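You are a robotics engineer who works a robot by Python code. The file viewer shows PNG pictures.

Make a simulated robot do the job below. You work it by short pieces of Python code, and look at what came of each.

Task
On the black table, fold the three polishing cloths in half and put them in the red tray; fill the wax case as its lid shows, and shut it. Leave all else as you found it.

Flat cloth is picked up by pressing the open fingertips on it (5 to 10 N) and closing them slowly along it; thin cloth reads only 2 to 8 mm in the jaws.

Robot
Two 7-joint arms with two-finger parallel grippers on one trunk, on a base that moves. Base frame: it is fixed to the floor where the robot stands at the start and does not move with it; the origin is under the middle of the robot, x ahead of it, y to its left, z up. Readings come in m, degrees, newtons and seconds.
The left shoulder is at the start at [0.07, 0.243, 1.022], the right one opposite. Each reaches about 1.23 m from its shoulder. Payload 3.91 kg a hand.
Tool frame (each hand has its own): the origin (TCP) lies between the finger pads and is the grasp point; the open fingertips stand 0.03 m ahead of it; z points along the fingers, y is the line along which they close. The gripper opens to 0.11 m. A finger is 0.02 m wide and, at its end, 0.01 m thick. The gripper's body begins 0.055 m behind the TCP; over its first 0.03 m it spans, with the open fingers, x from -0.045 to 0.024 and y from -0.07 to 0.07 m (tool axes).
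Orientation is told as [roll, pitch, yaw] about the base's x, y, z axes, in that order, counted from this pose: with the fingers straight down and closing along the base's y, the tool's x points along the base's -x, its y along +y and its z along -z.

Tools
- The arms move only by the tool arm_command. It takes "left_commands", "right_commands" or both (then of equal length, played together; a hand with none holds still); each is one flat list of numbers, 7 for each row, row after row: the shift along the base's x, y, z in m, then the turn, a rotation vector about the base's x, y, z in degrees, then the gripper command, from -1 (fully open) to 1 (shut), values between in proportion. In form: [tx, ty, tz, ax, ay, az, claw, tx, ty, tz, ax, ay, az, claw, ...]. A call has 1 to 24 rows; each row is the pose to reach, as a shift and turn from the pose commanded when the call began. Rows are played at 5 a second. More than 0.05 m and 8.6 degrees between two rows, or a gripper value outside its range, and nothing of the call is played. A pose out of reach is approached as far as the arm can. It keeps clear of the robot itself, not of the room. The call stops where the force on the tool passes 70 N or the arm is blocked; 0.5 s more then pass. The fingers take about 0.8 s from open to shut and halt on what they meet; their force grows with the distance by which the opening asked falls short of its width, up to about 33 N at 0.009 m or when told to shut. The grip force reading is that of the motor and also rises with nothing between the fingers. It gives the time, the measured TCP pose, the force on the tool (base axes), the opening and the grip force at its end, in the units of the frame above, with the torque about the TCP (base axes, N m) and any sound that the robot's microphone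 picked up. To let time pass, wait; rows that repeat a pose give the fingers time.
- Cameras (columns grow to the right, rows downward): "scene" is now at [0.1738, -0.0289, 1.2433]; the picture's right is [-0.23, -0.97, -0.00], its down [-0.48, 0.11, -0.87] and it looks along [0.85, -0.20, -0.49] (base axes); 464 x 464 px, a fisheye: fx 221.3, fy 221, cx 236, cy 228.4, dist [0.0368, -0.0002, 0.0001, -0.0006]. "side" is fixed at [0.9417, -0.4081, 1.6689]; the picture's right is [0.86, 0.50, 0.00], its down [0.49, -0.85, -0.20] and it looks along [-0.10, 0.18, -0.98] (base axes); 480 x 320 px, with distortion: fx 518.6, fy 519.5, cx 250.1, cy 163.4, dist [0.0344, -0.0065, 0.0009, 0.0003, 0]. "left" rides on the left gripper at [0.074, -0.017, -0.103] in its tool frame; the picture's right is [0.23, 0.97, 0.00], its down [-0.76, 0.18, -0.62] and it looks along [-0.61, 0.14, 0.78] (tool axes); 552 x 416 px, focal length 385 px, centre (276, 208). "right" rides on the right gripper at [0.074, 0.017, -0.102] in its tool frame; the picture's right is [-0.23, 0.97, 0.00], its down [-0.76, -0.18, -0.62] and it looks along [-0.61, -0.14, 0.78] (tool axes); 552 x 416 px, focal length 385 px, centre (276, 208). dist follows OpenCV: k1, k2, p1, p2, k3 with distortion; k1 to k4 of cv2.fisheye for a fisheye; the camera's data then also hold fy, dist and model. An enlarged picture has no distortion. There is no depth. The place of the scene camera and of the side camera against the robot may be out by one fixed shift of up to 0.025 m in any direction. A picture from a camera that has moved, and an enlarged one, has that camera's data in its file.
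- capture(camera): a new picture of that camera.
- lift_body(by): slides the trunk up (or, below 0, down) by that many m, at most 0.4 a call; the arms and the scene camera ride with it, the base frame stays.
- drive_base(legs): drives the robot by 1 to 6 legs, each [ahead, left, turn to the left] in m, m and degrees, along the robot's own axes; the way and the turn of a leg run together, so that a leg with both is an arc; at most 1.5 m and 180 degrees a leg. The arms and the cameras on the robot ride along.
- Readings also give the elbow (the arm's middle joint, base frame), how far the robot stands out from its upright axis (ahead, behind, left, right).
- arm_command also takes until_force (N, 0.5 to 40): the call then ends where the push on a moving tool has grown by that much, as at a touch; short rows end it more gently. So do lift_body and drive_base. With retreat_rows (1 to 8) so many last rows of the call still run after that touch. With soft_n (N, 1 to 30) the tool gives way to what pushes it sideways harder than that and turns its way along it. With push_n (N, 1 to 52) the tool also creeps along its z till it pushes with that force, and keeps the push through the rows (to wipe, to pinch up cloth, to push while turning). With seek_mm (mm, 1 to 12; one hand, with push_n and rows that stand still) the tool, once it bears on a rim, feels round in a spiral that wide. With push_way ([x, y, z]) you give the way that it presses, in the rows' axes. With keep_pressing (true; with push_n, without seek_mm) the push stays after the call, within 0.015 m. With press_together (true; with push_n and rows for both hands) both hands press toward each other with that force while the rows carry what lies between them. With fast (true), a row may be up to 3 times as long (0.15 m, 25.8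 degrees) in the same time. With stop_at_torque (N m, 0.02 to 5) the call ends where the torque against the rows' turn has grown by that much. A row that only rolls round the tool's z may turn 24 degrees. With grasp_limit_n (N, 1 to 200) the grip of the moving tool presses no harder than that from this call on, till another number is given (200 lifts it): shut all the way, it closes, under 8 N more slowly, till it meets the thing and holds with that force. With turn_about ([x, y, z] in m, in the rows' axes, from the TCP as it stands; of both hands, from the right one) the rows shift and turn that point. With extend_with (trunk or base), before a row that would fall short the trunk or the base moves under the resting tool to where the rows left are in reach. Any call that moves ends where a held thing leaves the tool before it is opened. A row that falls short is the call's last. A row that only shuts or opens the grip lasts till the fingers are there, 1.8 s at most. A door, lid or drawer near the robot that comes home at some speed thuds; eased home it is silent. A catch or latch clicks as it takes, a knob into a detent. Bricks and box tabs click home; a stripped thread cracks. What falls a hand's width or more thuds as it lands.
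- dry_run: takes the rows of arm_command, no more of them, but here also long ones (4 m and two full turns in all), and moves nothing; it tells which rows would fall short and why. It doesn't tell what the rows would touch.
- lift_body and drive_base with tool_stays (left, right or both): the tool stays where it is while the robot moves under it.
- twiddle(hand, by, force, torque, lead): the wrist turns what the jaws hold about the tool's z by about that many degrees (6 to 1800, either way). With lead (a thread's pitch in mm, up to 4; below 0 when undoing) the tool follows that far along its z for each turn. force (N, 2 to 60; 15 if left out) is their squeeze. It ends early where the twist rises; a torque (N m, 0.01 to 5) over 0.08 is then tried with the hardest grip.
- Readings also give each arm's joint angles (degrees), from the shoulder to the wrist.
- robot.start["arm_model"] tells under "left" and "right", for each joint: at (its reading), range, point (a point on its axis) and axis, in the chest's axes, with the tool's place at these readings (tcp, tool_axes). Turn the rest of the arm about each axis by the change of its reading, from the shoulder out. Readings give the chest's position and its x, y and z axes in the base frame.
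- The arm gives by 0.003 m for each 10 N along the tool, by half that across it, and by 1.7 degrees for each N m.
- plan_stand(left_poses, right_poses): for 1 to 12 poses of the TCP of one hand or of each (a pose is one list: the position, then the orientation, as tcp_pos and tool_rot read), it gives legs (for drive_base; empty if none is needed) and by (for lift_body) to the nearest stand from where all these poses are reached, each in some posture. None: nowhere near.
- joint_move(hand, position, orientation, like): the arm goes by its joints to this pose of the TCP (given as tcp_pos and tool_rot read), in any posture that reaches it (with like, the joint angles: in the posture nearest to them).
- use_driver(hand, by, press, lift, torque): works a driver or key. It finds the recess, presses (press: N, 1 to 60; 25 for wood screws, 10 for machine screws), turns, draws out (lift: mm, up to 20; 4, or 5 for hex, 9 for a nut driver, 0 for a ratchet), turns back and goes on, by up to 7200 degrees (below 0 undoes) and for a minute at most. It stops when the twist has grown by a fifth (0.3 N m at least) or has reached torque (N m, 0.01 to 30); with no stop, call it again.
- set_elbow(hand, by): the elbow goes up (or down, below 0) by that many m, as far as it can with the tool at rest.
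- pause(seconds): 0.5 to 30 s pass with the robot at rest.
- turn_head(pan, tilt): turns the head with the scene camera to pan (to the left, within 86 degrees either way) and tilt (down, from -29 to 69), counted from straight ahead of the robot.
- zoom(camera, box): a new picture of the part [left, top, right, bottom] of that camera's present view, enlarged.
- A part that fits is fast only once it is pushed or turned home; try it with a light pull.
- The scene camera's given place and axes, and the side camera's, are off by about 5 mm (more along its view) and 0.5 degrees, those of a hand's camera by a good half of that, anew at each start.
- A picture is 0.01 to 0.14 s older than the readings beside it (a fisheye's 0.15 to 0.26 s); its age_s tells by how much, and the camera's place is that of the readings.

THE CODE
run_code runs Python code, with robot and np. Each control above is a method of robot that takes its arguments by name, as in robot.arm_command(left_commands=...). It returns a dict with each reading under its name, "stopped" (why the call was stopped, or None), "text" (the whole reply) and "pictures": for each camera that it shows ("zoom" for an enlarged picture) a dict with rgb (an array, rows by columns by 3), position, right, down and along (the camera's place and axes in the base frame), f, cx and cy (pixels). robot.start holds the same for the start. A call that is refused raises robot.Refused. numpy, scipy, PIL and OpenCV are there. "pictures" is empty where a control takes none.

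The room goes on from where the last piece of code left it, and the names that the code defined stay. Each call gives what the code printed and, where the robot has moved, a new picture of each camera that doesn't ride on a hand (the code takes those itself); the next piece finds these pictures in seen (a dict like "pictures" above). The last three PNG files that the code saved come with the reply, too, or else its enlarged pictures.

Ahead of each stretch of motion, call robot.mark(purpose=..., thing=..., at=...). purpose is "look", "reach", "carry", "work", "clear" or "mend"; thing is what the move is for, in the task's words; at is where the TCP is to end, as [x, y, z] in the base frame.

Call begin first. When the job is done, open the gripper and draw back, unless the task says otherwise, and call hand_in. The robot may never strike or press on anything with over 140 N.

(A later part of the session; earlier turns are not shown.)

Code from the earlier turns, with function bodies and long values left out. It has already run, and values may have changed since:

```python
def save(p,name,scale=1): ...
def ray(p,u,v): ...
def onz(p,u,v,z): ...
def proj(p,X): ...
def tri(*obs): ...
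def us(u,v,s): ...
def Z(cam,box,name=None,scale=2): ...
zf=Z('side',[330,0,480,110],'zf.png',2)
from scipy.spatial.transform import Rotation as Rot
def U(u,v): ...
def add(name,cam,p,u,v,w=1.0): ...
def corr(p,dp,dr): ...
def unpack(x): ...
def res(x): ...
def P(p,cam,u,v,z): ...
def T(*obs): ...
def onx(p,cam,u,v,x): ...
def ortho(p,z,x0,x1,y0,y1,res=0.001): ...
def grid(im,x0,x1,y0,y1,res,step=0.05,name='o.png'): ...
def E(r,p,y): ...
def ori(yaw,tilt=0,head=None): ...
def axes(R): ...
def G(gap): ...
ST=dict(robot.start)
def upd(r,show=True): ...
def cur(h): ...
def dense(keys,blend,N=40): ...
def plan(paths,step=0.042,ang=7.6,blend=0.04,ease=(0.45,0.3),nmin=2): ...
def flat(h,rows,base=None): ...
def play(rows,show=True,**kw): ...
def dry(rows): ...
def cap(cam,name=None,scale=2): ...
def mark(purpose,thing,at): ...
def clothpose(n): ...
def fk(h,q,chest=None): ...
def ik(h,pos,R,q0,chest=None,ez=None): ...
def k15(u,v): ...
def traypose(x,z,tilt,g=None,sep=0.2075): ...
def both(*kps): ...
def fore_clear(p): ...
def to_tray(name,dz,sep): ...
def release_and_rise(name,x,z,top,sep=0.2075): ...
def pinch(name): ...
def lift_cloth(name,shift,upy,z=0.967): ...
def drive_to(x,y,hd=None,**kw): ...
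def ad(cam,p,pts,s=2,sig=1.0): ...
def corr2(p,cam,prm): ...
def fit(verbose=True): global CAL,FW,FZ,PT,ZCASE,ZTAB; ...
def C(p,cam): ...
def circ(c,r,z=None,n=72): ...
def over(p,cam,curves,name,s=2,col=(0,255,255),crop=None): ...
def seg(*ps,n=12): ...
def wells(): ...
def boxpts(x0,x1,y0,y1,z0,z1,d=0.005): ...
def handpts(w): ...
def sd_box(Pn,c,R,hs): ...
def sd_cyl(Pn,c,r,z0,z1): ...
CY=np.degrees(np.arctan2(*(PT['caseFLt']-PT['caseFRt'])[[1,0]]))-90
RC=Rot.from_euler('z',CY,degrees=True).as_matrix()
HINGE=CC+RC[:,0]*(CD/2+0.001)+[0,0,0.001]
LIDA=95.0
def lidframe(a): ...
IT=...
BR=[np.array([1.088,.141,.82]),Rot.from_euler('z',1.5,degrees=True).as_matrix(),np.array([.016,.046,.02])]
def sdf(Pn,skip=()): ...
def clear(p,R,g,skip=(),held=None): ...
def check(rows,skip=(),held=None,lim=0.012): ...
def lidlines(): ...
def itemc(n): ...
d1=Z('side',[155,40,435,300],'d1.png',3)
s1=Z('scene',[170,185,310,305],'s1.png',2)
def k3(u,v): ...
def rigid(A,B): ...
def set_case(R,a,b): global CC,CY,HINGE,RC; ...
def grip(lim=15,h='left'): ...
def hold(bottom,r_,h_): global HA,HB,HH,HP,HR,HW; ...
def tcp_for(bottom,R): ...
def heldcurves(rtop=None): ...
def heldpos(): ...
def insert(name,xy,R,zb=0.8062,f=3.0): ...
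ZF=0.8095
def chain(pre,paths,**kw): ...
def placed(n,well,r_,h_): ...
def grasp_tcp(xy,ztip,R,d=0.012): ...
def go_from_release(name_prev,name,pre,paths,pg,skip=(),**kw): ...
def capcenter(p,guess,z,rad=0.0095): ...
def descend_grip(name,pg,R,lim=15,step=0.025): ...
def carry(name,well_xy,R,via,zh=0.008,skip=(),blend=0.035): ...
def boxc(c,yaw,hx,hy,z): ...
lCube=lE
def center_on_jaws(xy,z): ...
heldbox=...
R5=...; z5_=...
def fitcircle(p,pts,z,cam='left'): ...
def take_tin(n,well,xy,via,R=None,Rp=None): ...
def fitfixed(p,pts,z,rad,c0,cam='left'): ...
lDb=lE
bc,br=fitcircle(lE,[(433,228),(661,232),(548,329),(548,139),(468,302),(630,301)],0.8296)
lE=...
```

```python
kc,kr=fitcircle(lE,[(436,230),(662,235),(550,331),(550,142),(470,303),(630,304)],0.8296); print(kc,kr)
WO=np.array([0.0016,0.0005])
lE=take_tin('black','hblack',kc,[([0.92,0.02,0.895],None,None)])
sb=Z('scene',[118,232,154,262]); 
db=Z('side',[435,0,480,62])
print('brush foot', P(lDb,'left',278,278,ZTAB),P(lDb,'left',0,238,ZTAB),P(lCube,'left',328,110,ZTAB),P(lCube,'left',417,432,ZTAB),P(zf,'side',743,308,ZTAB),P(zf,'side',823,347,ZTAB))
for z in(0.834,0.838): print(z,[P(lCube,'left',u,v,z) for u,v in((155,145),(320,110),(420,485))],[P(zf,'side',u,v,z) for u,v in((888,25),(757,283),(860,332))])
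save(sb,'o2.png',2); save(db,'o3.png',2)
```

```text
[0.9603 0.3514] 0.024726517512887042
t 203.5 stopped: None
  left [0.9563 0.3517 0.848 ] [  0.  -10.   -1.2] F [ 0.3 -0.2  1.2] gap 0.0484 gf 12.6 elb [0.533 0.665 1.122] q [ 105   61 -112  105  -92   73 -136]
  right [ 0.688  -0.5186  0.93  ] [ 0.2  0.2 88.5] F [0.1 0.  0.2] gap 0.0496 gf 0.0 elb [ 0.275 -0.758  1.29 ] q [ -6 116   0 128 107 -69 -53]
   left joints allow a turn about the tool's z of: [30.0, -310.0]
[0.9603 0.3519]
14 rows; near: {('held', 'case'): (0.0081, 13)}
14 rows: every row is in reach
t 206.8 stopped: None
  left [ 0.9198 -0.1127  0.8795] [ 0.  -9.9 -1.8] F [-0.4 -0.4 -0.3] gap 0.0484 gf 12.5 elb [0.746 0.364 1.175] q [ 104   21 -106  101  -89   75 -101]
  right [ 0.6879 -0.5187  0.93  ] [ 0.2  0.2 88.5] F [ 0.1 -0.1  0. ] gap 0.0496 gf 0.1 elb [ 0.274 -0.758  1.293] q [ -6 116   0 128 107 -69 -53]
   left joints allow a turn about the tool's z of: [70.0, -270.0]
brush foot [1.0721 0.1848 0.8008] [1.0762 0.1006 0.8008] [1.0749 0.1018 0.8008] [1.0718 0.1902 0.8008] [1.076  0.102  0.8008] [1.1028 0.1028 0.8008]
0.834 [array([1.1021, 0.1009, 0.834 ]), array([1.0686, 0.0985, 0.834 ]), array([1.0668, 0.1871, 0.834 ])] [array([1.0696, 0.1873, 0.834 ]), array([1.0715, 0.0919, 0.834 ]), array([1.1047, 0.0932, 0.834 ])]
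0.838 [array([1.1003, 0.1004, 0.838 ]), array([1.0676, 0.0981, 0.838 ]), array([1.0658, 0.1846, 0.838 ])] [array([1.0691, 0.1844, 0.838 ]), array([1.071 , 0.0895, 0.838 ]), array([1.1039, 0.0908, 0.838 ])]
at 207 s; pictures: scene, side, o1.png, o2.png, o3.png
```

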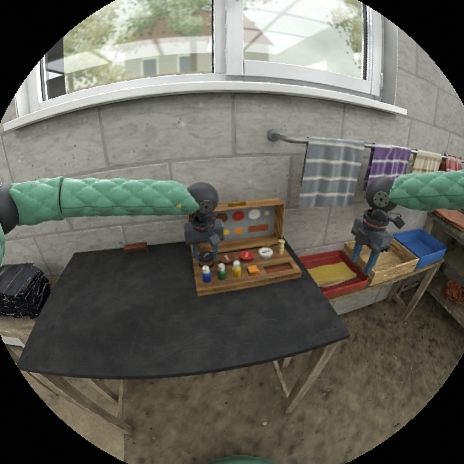

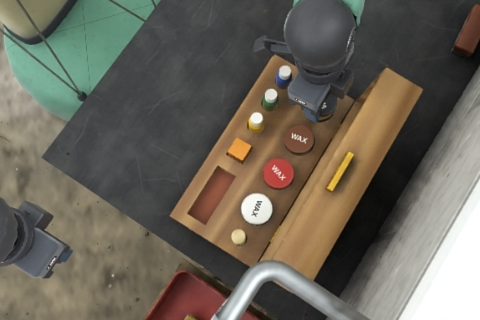

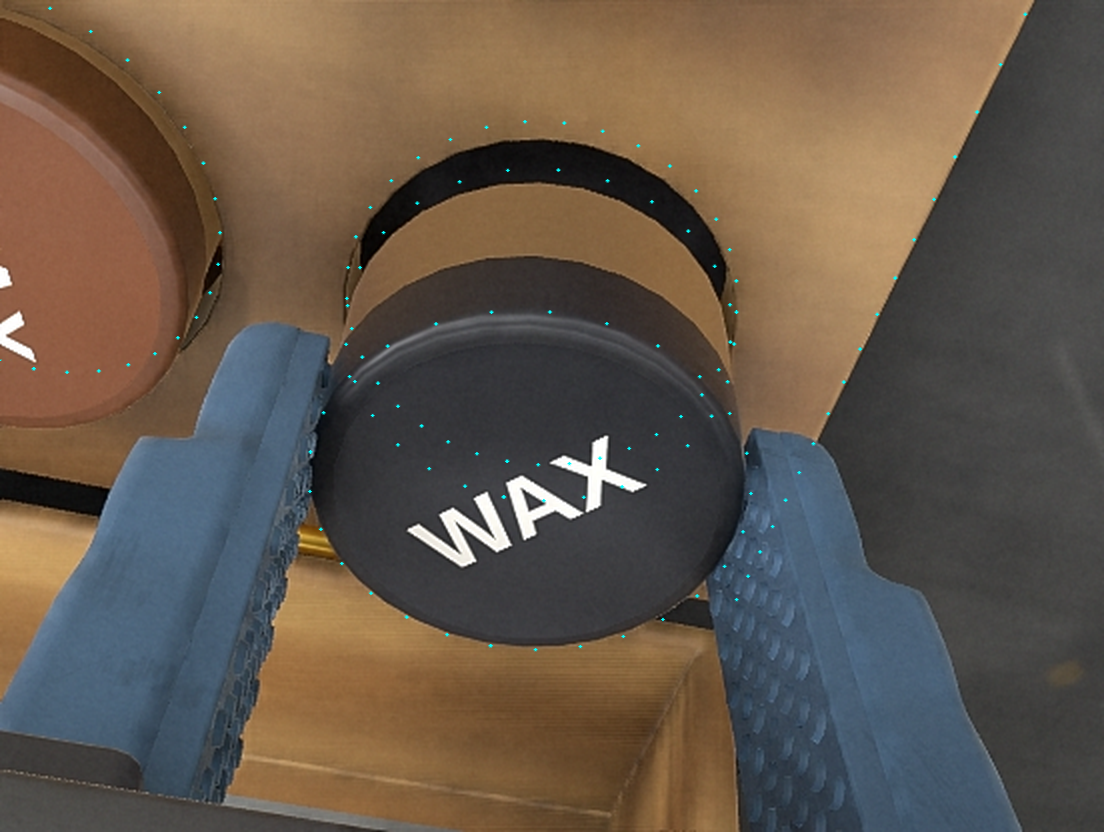

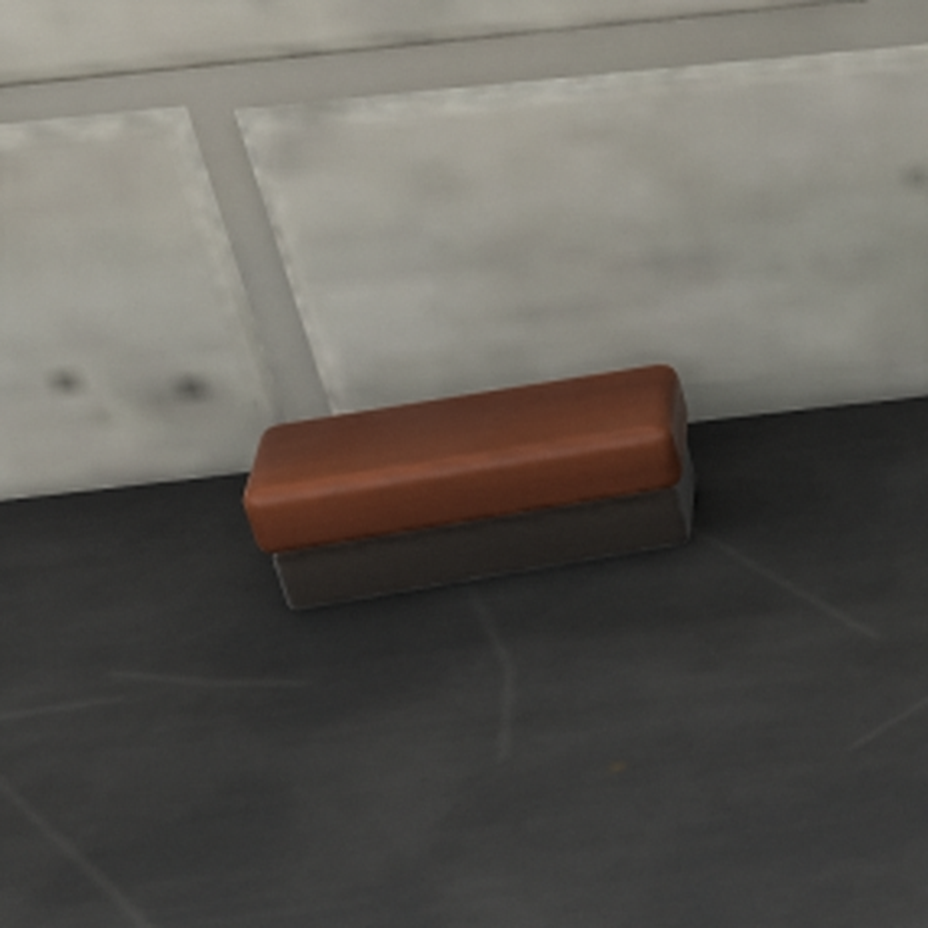

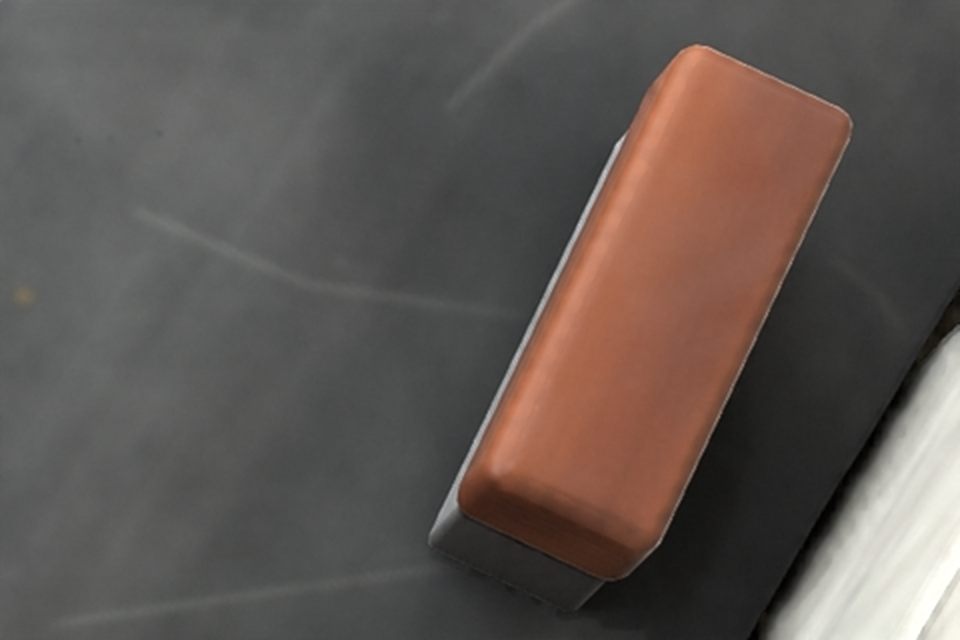

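```python
r=insert('black wax tin',PT['hblack'][:2]+[0.0015,0.0005],R5,zb=0.808)
if heldpos()[2]<0.812:
    placed('black','hblack',.025,.029)
    p0,R0_=cur('left'); g=G(0.059)
    BR[:]=[np.array([1.087,.1435,.819]),Rot.from_euler('z',2.6,degrees=True).as_matrix(),np.array([.0155,.045,.018])]
    R6=ori(2.6,12); z6_=axes(R6)[:,2]
    pg=grasp_tcp(BR[0][:2],0.821,R6,0.007)
    r=go_from_release('black wax tin','brush of the wax case',[(p0,R5,g)],[(p0+[-0.003,0.004,0.04],R5,g),([0.935,0.03,0.90],None,G(0.09)),([1.062,0.14,0.902],R6,-1.0),(pg-0.036*z6_,R6,None)],pg,blend=0.04)
    lE=cap('left'); over(lE,'left',[boxc(BR[0],2.6,.0155,.045,0.837),boxc(BR[0],2.6,.0135,.042,ZTAB)],'o1.png')
    d2=Z('side',[165,40,375,290]); over(d2,'side',wells(),'o2.png',2)
```

```text
t 208.6 stopped: stopped in row 5 (left hand): the force on the tool changed by as much as was asked; the commanded pose now lies on the row's line, as far along as the tool got
  left [ 0.921  -0.113   0.8569] [ 0.1 -9.8 -1.3] F [ 0.1 -0.6 -0.3] gap 0.0484 gf 12.6 elb [0.75  0.361 1.163] q [ 103   21 -106  101  -91   74 -100]
  right [ 0.6881 -0.5193  0.9297] [ 0.2  0.2 88.5] F [-0.1 -0.2  0.3] gap 0.0496 gf 0.1 elb [ 0.274 -0.758  1.292] q [ -6 116   0 128 107 -69 -53]
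   left joints allow a turn about the tool's z of: [70.0, -270.0] | stopped in row 5 (left hand): the force on the tool changed by as much as was asked; the commanded pose now lies on the row's line, as far along as the tool got
held bottom [ 0.9249 -0.1127  0.8097]
12 rows; near: {('fing', 'case'): (0.0021, 0), ('fing', 'brown'): (0.0032, 0), ('fing', 'black'): (0.0042, 0)}
12 rows: every row is in reach
opened 0.0594
t 212.8 stopped: None
  left [1.075  0.1437 0.884 ] [ -0.1 -11.8   2.6] F [-0.2 -0.3  0.1] gap 0.11 gf 0.1 elb [0.687 0.505 1.149] q [ 103   38 -107   89  -90   74 -124]
  right [ 0.6881 -0.5192  0.9297] [ 0.2  0.2 88.5] F [-0.3  0.1 -0.2] gap 0.0496 gf 0.0 elb [ 0.274 -0.758  1.292] q [ -6 116   0 128 107 -69 -53]
   left joints allow a turn about the tool's z of: [40.0, -290.0]
at 213 s; pictures: scene, side, o1.png, o2.png
```

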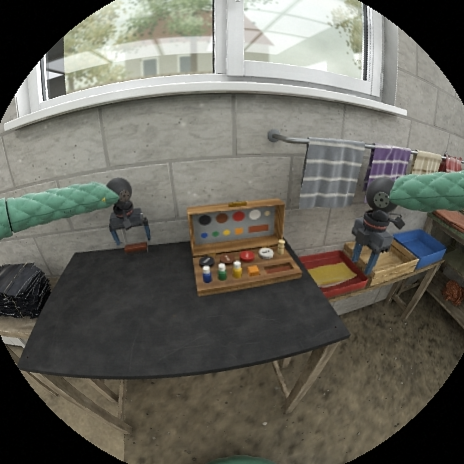

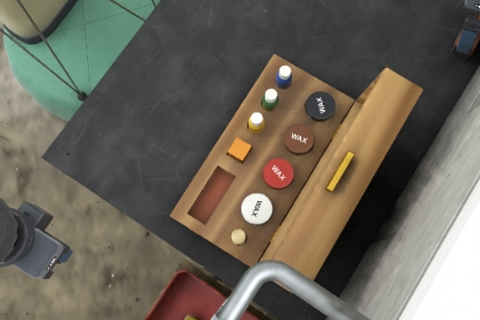

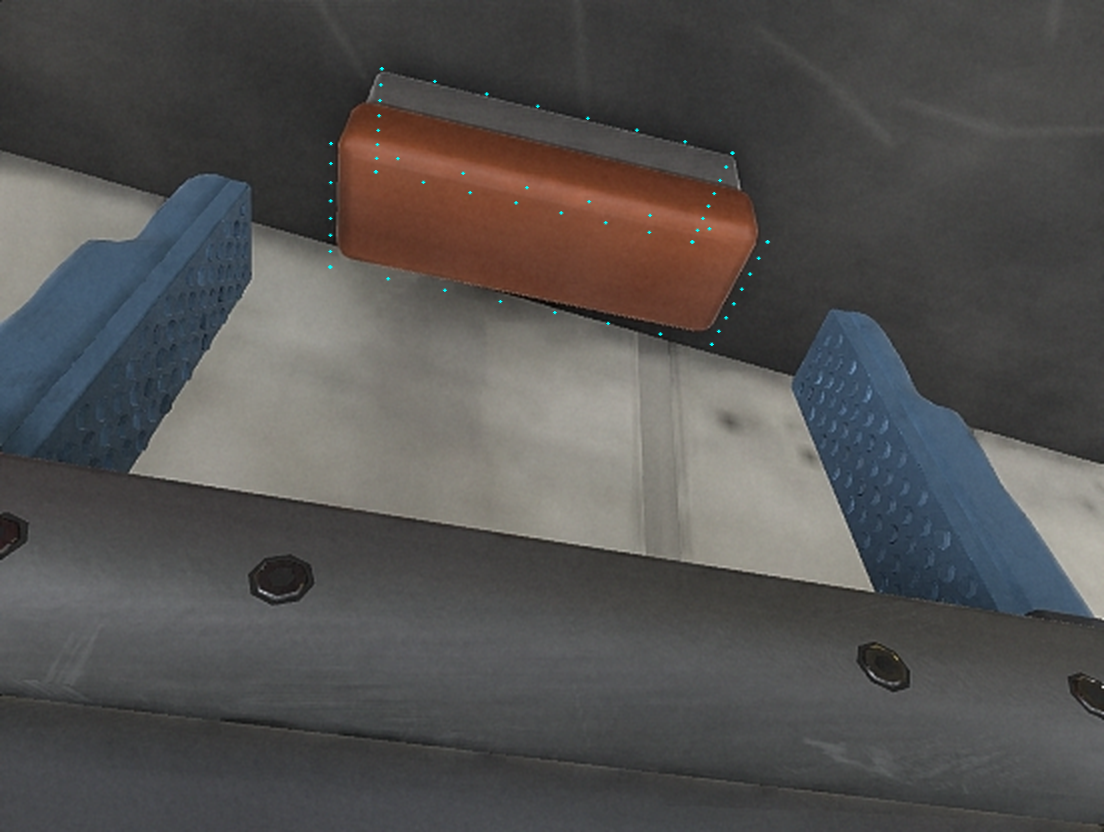

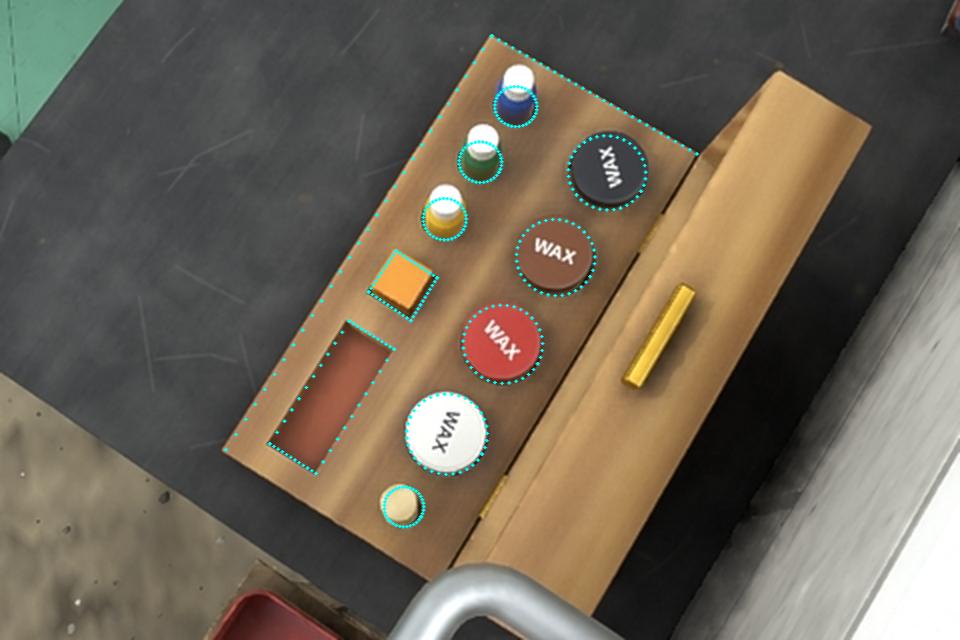

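```python
print(P(lE,'left',380,71,ZTAB),P(lE,'left',735,155,ZTAB))
bxy=BR[0][:2]+[0.0002,0.0]
pg=grasp_tcp(bxy,0.8205,R6,0.007)
r=descend_grip('brush of the wax case',pg,R6,lim=16,step=0.02)
if r and 0.083<ST['left_finger_gap']<0.095:
    c_=center_on_jaws(bxy,0.826); print(c_)
    hold([*c_,ZTAB],0.0155,0.035); p0,R0_=cur('left'); A=axes(R0_)
    HP=np.vstack([(boxc(c_,2.6,.0155,.045,z)-p0)@A for z in(ZTAB,ZTAB+.017,ZTAB+.035)])
    BR[0]=np.array([5,5,5.])
    RCT=np.mean([PT['rc'+x] for x in('FL','FR','BL','BR')],0); print(RCT)
    R7=ori(CY,12)
    r=carry('brush of the wax case',RCT[:2]+[0.0012,0.001],R7,[(p0+[-0.015,-0.005,0.045],R6,None),([0.90,0.02,0.93],R7,None),([0.838,-0.32,0.934],R7,None)],blend=0.035)
    lE=cap('left'); over(lE,'left',heldbox(.042,.0135,.035)[:1]+wells(),'o1.png')
    d2=Z('side',[155,140,295,250]); over(d2,'side',heldbox(.045,.0155,.035)+wells(),'o2.png',2)
```

```text
[1.0761 0.1007 0.8008] [1.0719 0.1858 0.8008]
t 216.1 stopped: None
  left [1.0834 0.143  0.849 ] [  0.2 -12.1   2.5] F [-0.8 -1.5  1.5] gap 0.0892 gf 14.1 elb [0.694 0.498 1.131] q [ 100   37 -108   88  -92   72 -124]
  right [ 0.6879 -0.5192  0.9298] [ 0.2  0.2 88.5] F [0.2 0.2 0.1] gap 0.0496 gf 0.0 elb [ 0.274 -0.758  1.292] q [ -6 116   0 128 107 -69 -53]
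   left joints allow a turn about the tool's z of: [40.0, -290.0]
[1.0872 0.1435]
[ 0.8418 -0.3334  0.8246]
18 rows; near: {('held', 'case'): (0.0079, 17)}
18 rows: every row is in reach
t 220.2 stopped: None
  left [ 0.8382 -0.3329  0.8806] [  0.  -12.1  -1.1] F [ 0.  -0.5 -0.3] gap 0.0892 gf 14.6 elb [0.765 0.163 1.179] q [ 104    0 -103   93  -90   77  -87]
  right [ 0.6876 -0.5195  0.9297] [ 0.2  0.2 88.5] F [-0.3  0.1 -0.1] gap 0.0496 gf 0.1 elb [ 0.275 -0.757  1.294] q [ -6 116   1 129 107 -69 -53]
   left joints allow a turn about the tool's z of: [80.0, -260.0]
at 220 s; pictures: scene, side, o1.png, o2.png
```

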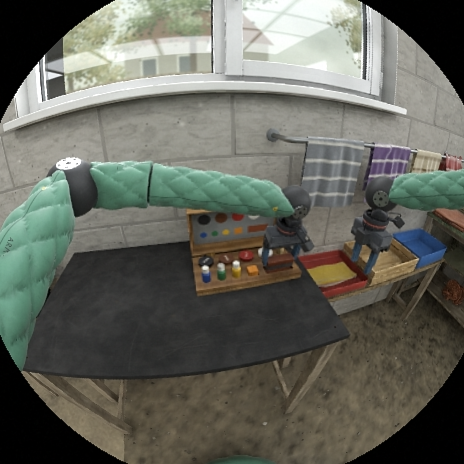

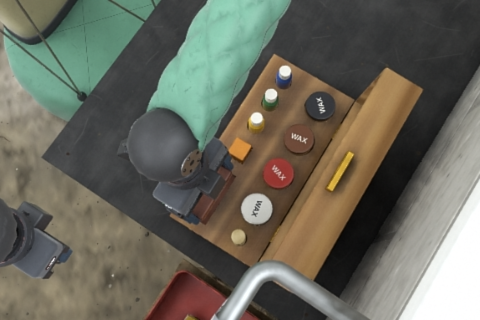

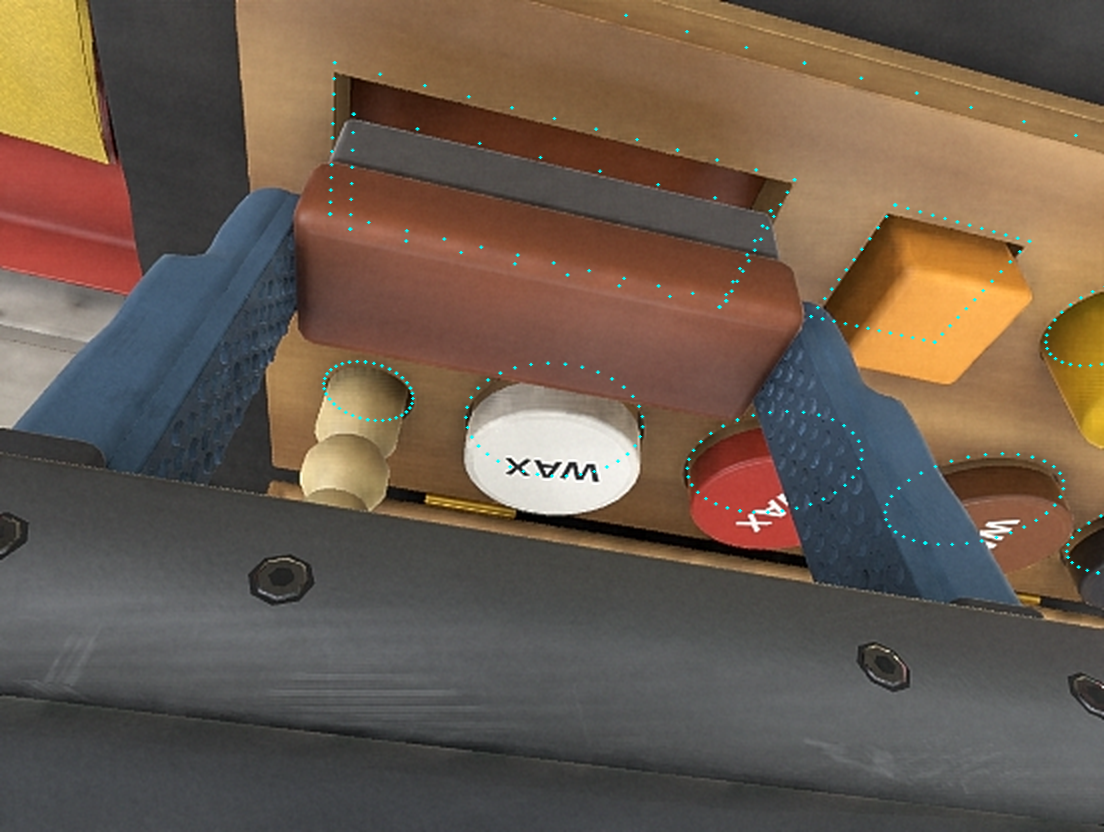

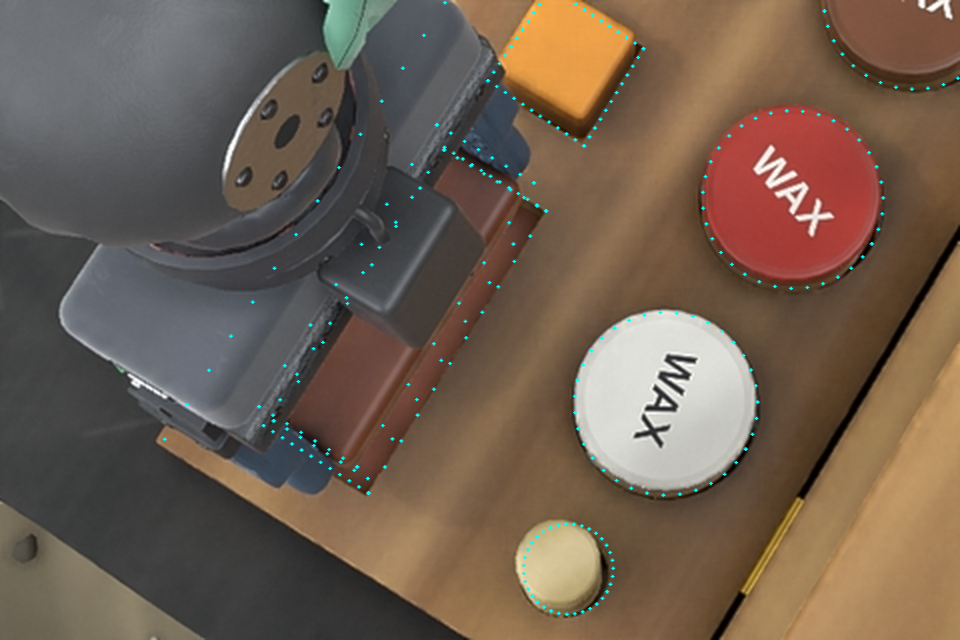

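```python
hp=heldpos()
s0,s1_=P(lE,'left',335,72,ZCASE),P(lE,'left',790,184,ZCASE); f0,f1=P(lE,'left',346,119,hp[2]),P(lE,'left',771,215,hp[2])
print(s0,s1_,f0,f1)
off=((s0+s1_)/2+[0.0038,0,0]-(f0+f1)/2)[:2]; print(off, hp)
if np.linalg.norm(off)<0.004:
    r=insert('brush of the wax case',hp[:2]+off,R7,zb=0.808)
dh=Z('side',[310,140,375,205],'dh.png',2)
sh=Z('scene',[218,190,258,215],'sh.png',2)
```

```text
[ 0.8246 -0.3796  0.8246] [ 0.8272 -0.286   0.8246] [ 0.8291 -0.3758  0.8324] [ 0.8304 -0.2899  0.8324]
[-0.  0.] [ 0.842  -0.3328  0.8324]
t 221.9 stopped: stopped in row 5 (left hand): the force on the tool changed by as much as was asked; the commanded pose now lies on the row's line, as far along as the tool got
  left [ 0.8388 -0.3319  0.8579] [  0.  -12.   -1.6] F [-0.2 -0.6  0.1] gap 0.0892 gf 14.6 elb [0.767 0.161 1.166] q [ 102    0 -104   93  -91   76  -87]
  right [ 0.688  -0.5194  0.9297] [ 0.2  0.2 88.5] F [-0.4 -0.1 -0.1] gap 0.0496 gf 0.0 elb [ 0.276  -0.7571  1.294 ] q [ -6 116   1 128 107 -69 -53]
   left joints allow a turn about the tool's z of: [80.0, -260.0] | stopped in row 5 (left hand): the force on the tool changed by as much as was asked; the commanded pose now lies on the row's line, as far along as the tool got
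held bottom [ 0.8425 -0.3318  0.8097]
at 222 s; pictures: scene, side, dh.png, sh.png
```

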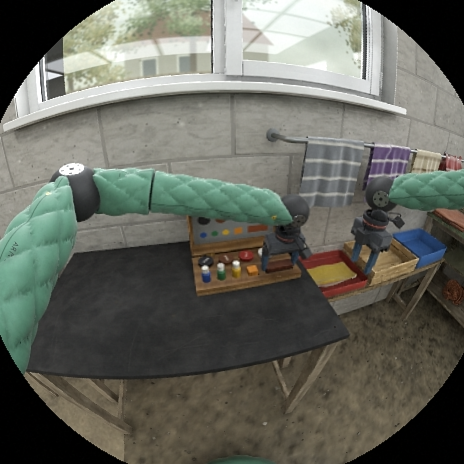

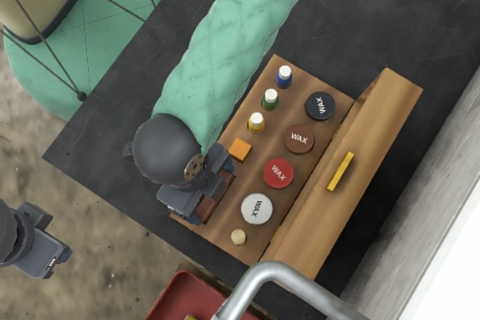

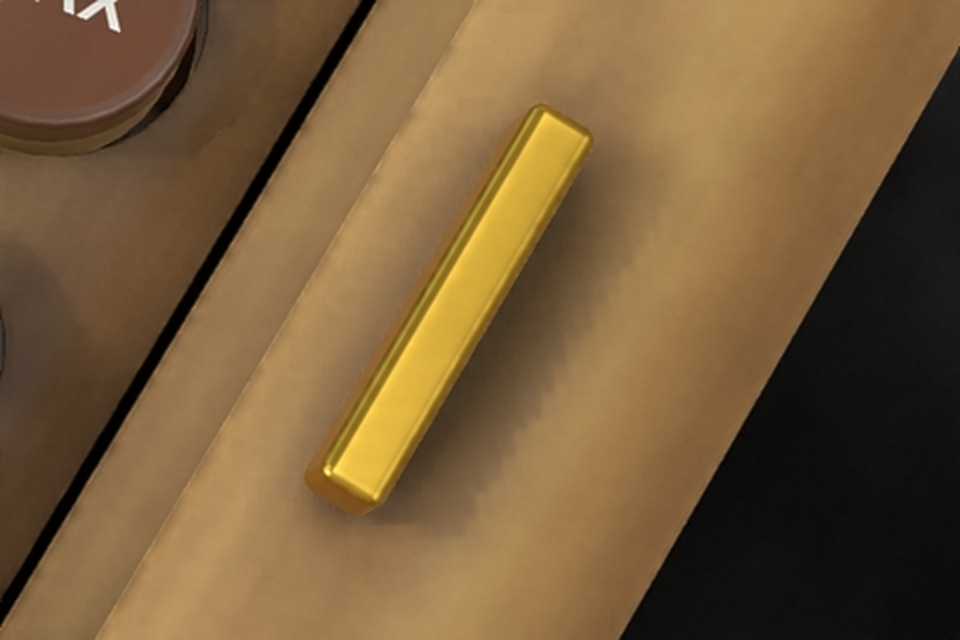

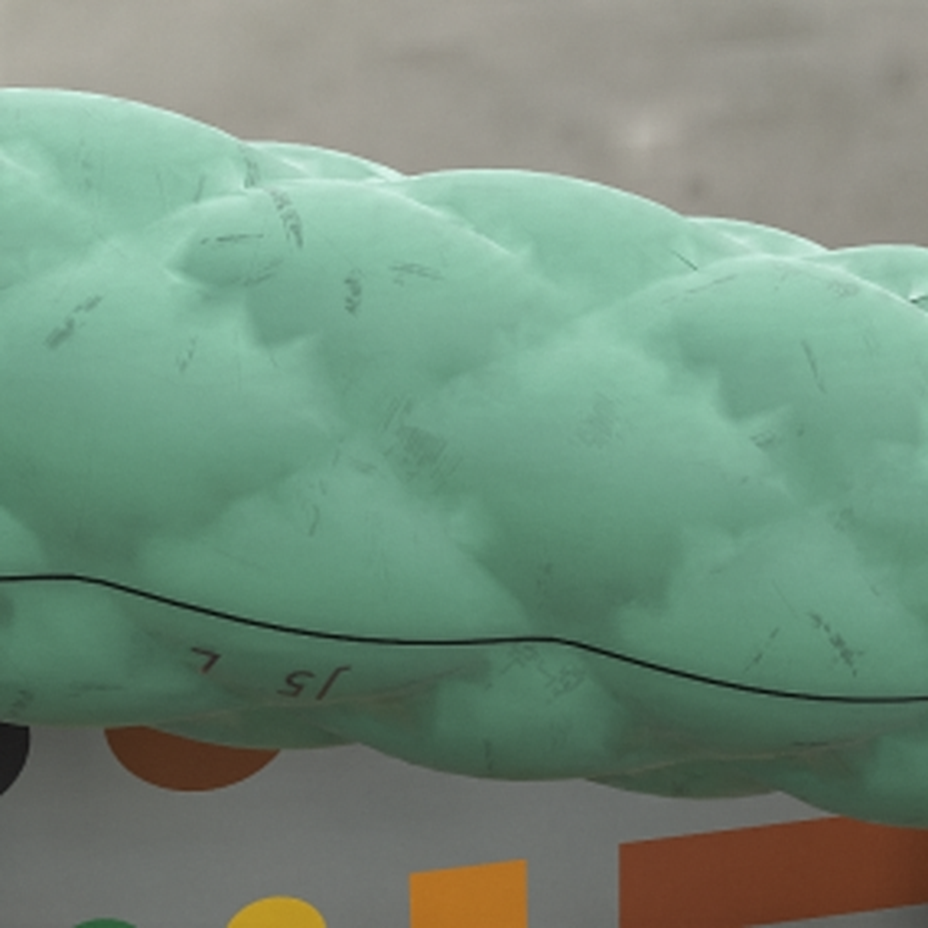

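```python
Rl=lidframe(LIDA)
for n,o in {'front top left':((s1,'scene',389,198),(dh,'side',535,100)),'front top right':((s1,'scene',502,189),(dh,'side',320,474)),'front foot right':((s1,'scene',502,209),(dh,'side',303,484)),'back top right':((s1,'scene',499,183),(dh,'side',384,509)),'rim corner':((s1,'scene',133,250),(d1,'side',*k3(1058,102))),'outer corner':((s1,'scene',128,218),(d1,'side',*k3(1194,183))),'hinge L':((s1,'scene',256,519),(d1,'side',*k3(892,311))),'hinge R':((s1,'scene',649,463),(d1,'side',*k3(633,746)))}.items():
    X,e=T(*o); print(n,X,e,'lid frame',(X-HINGE)@Rl,'case frame',(X-HINGE)@RC)
print(HINGE)
```

```text
front top left [ 0.9915 -0.2058  0.9993] [0.0008, 0.0008] lid frame [-0.1753  0.0306  0.0099] case frame [0.0252 0.0306 0.1738]
front top right [ 0.9904 -0.266   0.9982] [0.0001, 0.0001] lid frame [-0.1742 -0.0296  0.0103] case frame [ 0.0255 -0.0296  0.1727]
front foot right [ 0.9897 -0.2661  0.9871] [0.0001, 0.0001] lid frame [-0.1631 -0.0297  0.0106] case frame [ 0.0248 -0.0297  0.1616]
back top right [ 0.9998 -0.2665  0.998 ] [0.0007, 0.0007] lid frame [-0.1749 -0.0298  0.0197] case frame [ 0.0349 -0.0298  0.1725]
rim corner [ 0.9821 -0.0728  0.9909] [0.0001, 0.0001] lid frame [-0.1658  0.1634 -0.0018] case frame [0.0127 0.1634 0.1654]
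outer corner [ 1.0416 -0.0728  0.9826] [0.0008, 0.0008] lid frame [-0.1628  0.1648  0.0582] case frame [0.0722 0.1648 0.1571]
hinge L [ 0.9693 -0.1207  0.8261] [0.0001, 0.0001] lid frame [-0.0007  0.1152  0.0009] case frame [0.001  0.1152 0.0006]
hinge R [ 0.964  -0.3519  0.8255] [0.0001, 0.0001] lid frame [-0.0001 -0.1161  0.0011] case frame [ 0.0011 -0.1161 -0.    ]
[ 0.9656 -0.2358  0.8255]
at 222 s; pictures: none, as the robot has not moved
```

```python
LIDA=95.5
def lidpose(a,tilt,d):
    piv=HINGE+lidframe(a)@[-0.170,0.0005,0.0148]; R=ori(CY,tilt); z_=axes(R)[:,2]
    return piv+(d-0.0285)*z_,R
BR[:]=[np.array([*RCT[:2],ZF+.0175]),RC,np.array([.0155,.045,.0175])]
pg,R8=lidpose(LIDA,-1,0.005); print(pg)
p0,R0_=cur('left'); g=G(0.101)
r=go_from_release('brush of the wax case','lid of the wax case',[(p0,R7,g)],[(p0+[-0.006,0.0,0.04],R7,g),([0.90,-0.265,1.035],ori(CY,5),G(0.085)),(pg+[-0.025,0,0.04],R8,G(0.08)),(pg+[0,0,0.022],R8,None)],pg,blend=0.04)
def handlecurves(a):
    f=lambda x,y,z:HINGE+lidframe(a)@[x,y,z]
    return [seg(*[f(x,y,z) for y,z in((.0305,.01),(.0305,.02),(-.0297,.02),(-.0297,.01),(.0305,.01))],n=10) for x in(-.175,-.163)]
lE=cap('left'); over(lE,'left',handlecurves(LIDA),'o1.png')
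sF=Z('scene',[170,175,310,305],'s1.png',2)
dF=Z('side',[165,40,375,290],'d1.png',2)
```

```text
[ 0.9971 -0.2361  1.0168]
11 rows; near: {('fing', 'case'): (0.0029, 0), ('fing', 'brush'): (0.0041, 0), ('fing', 'cube'): (0.0097, 0)}
11 rows: every row is in reach
opened 0.1012
t 225.1 stopped: None
  left [ 0.9977 -0.2357  1.0383] [-0.2  0.8 -1.4] F [0.  0.  0.3] gap 0.0802 gf 0.0 elb [0.76  0.214 1.206] q [ 106    5  -94   71  -74   92 -115]
  right [ 0.6879 -0.5192  0.9298] [ 0.2  0.2 88.5] F [0. 0. 0.] gap 0.0496 gf 0.1 elb [ 0.275 -0.757  1.293] q [ -6 116   0 129 107 -69 -53]
   left joints allow a turn about the tool's z of: [50.0, -310.0]
at 225 s; pictures: scene, side, o1.png, s1.png, d1.png
```

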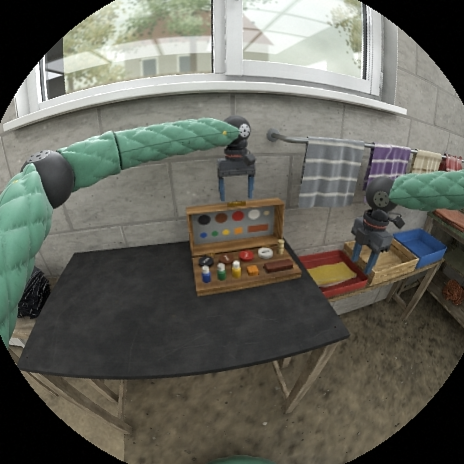

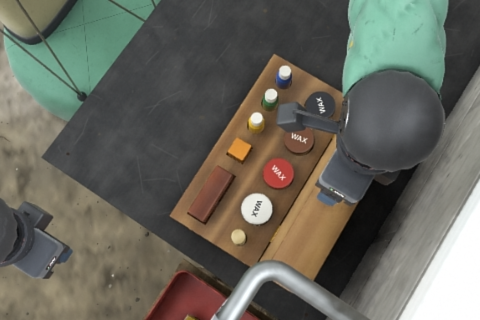

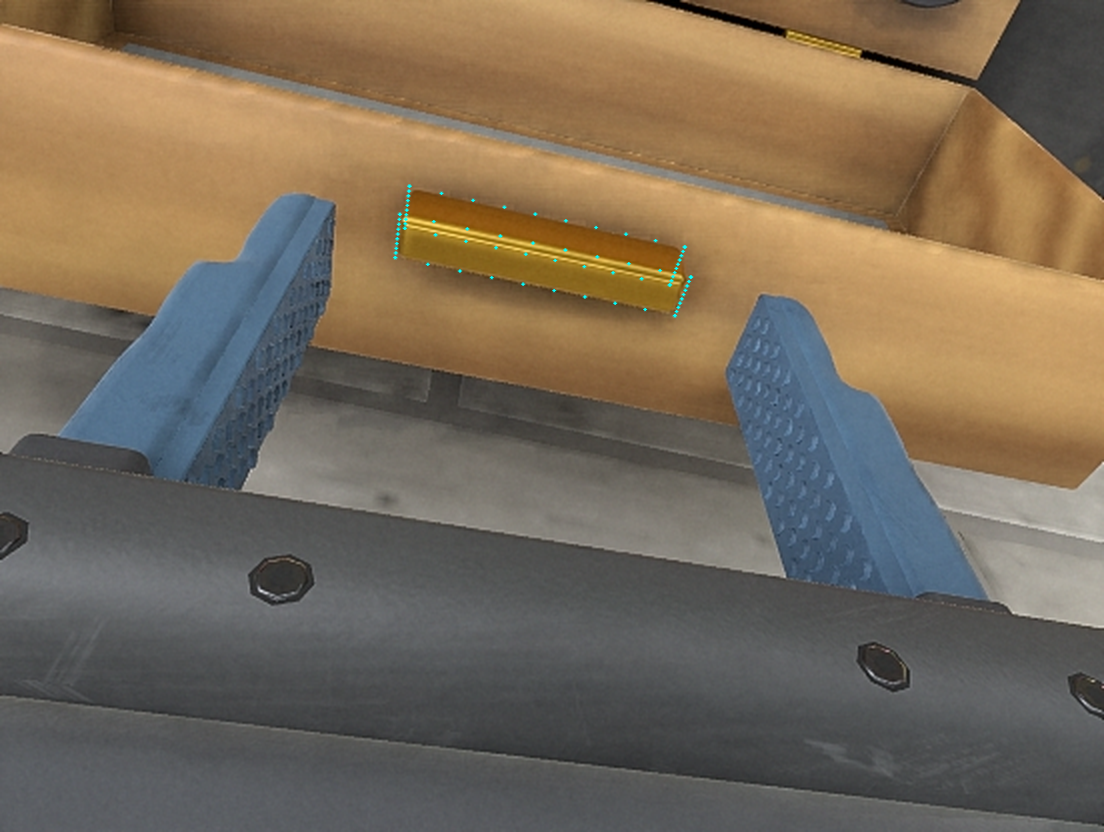

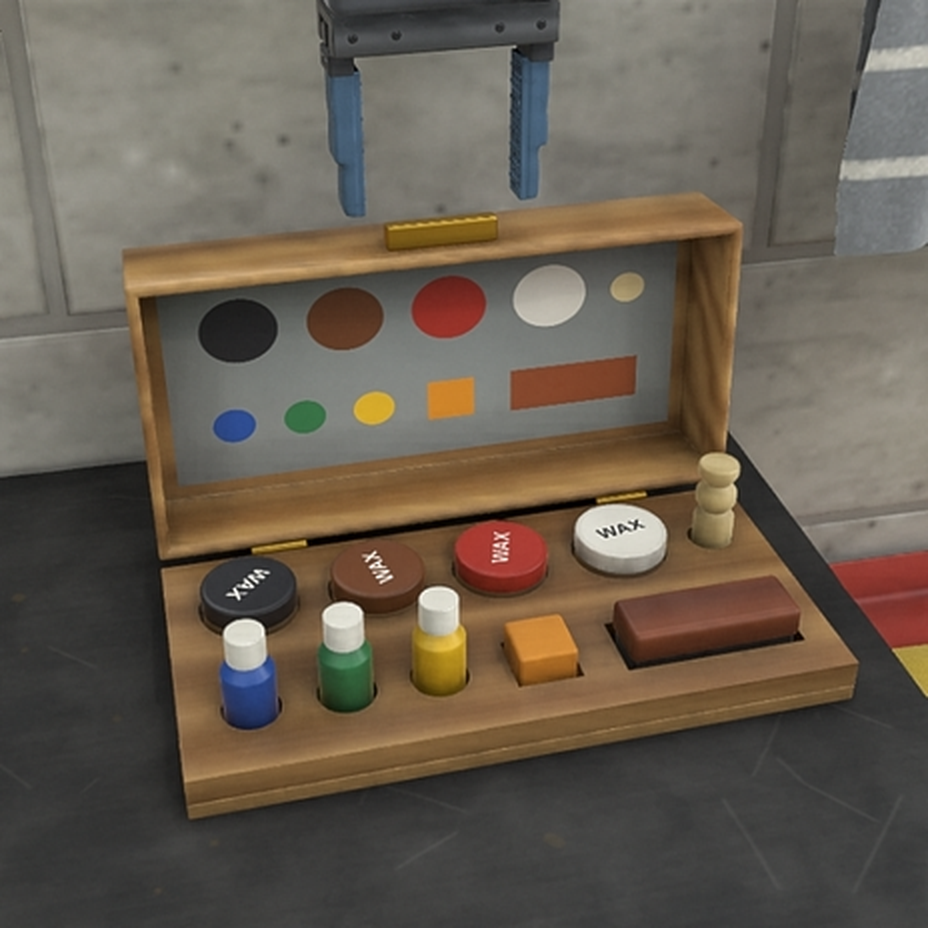

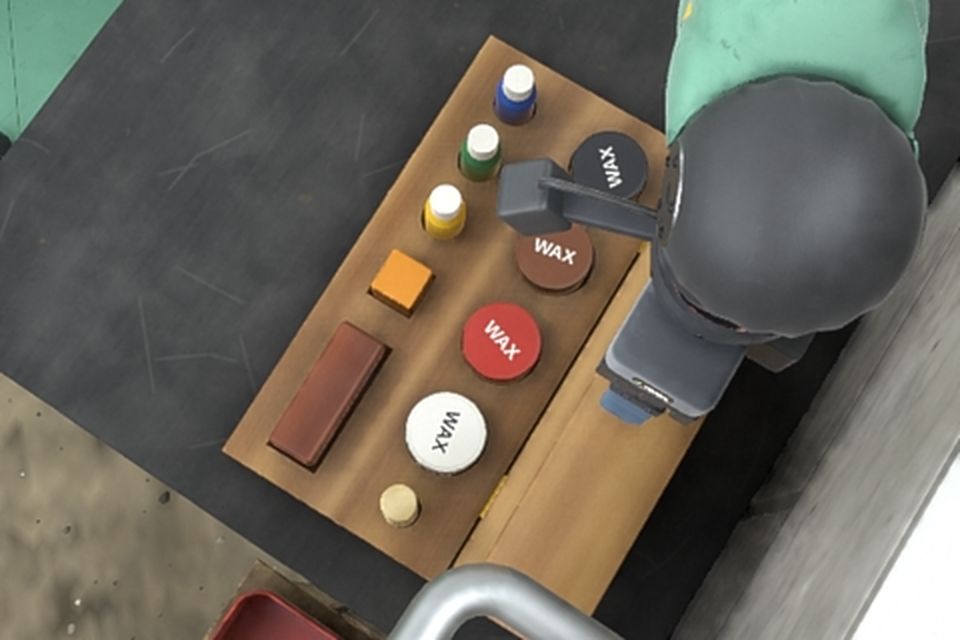

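```python
tl=lambda a: float(np.interp(a,[0,15,30,60,95.5],[58,53,46,26,-1]))
dl=lambda a: float(np.interp(a,[0,40,95.5],[0.002,0.0035,0.004]))
angs=[93,88,81,74,67,60,53,46,39,32,25.5,19.5,14,10,7,5.5]
arc=[(*lidpose(a,tl(a),dl(a)),1.0) for a in angs]
fin=[(*lidpose(a,tl(max(a,0)),dl(max(a,0))),1.0) for a in(4,2.5,1.2,0,-0.8)]
check(arc+fin,skip=('lid','handle'),held=(np.zeros((1,3)),0.06),lim=0.02)
d=dry({'left':arc+fin})
if 'every row' in d['text']:
    pg,R8=lidpose(LIDA,-1,0.004)
    r=descend_grip('lid of the wax case',pg,R8,lim=20,step=0.015)
    if r and 0.055<ST['left_finger_gap']<0.063:
        mark('work','lid of the wax case',fin[-2][0])
        r=play({'left':arc})
    lE=cap('left','l1.png',2)
    sF=Z('scene',[170,205,320,335],'s1.png',2)
```

```text
21 rows; near: {('fing', 'case'): (0.0123, 20), ('cam', 'table'): (0.0119, 20)}
21 rows: every row is in reach
t 227.6 stopped: None
  left [ 0.9969 -0.2362  1.0182] [ 0.   1.  -1.4] F [ 1.6 -0.9  0.2] gap 0.0598 gf 20.4 elb [0.7631 0.215  1.195 ] q [ 105    6  -95   72  -74   91 -114]
  right [ 0.6881 -0.5195  0.9296] [ 0.2  0.2 88.5] F [-0.2 -0.1  0.2] gap 0.0496 gf 0.1 elb [ 0.274 -0.757  1.293] q [ -6 116   0 129 107 -69 -53]
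   left joints allow a turn about the tool's z of: [50.0, -310.0]
t 231.1 stopped: None
  left [ 0.7771 -0.2308  0.8703] [ -0.3 -56.3  -1.2] F [ 3.6 -2.4 -1.7] gap 0.06 gf 20.6 elb [0.748 0.184 1.242] q [ 111    2 -116  121 -134   88  -51]
  right [ 0.688  -0.5194  0.9297] [ 0.2  0.2 88.5] F [-0.2 -0.2  0.1] gap 0.0496 gf 0.2 elb [ 0.276 -0.757  1.294] q [ -6 116   1 128 107 -69 -53]
   left joints allow a turn about the tool's z of: [120.0, -260.0]
at 231 s; pictures: scene, side, l1.png, s1.png
```

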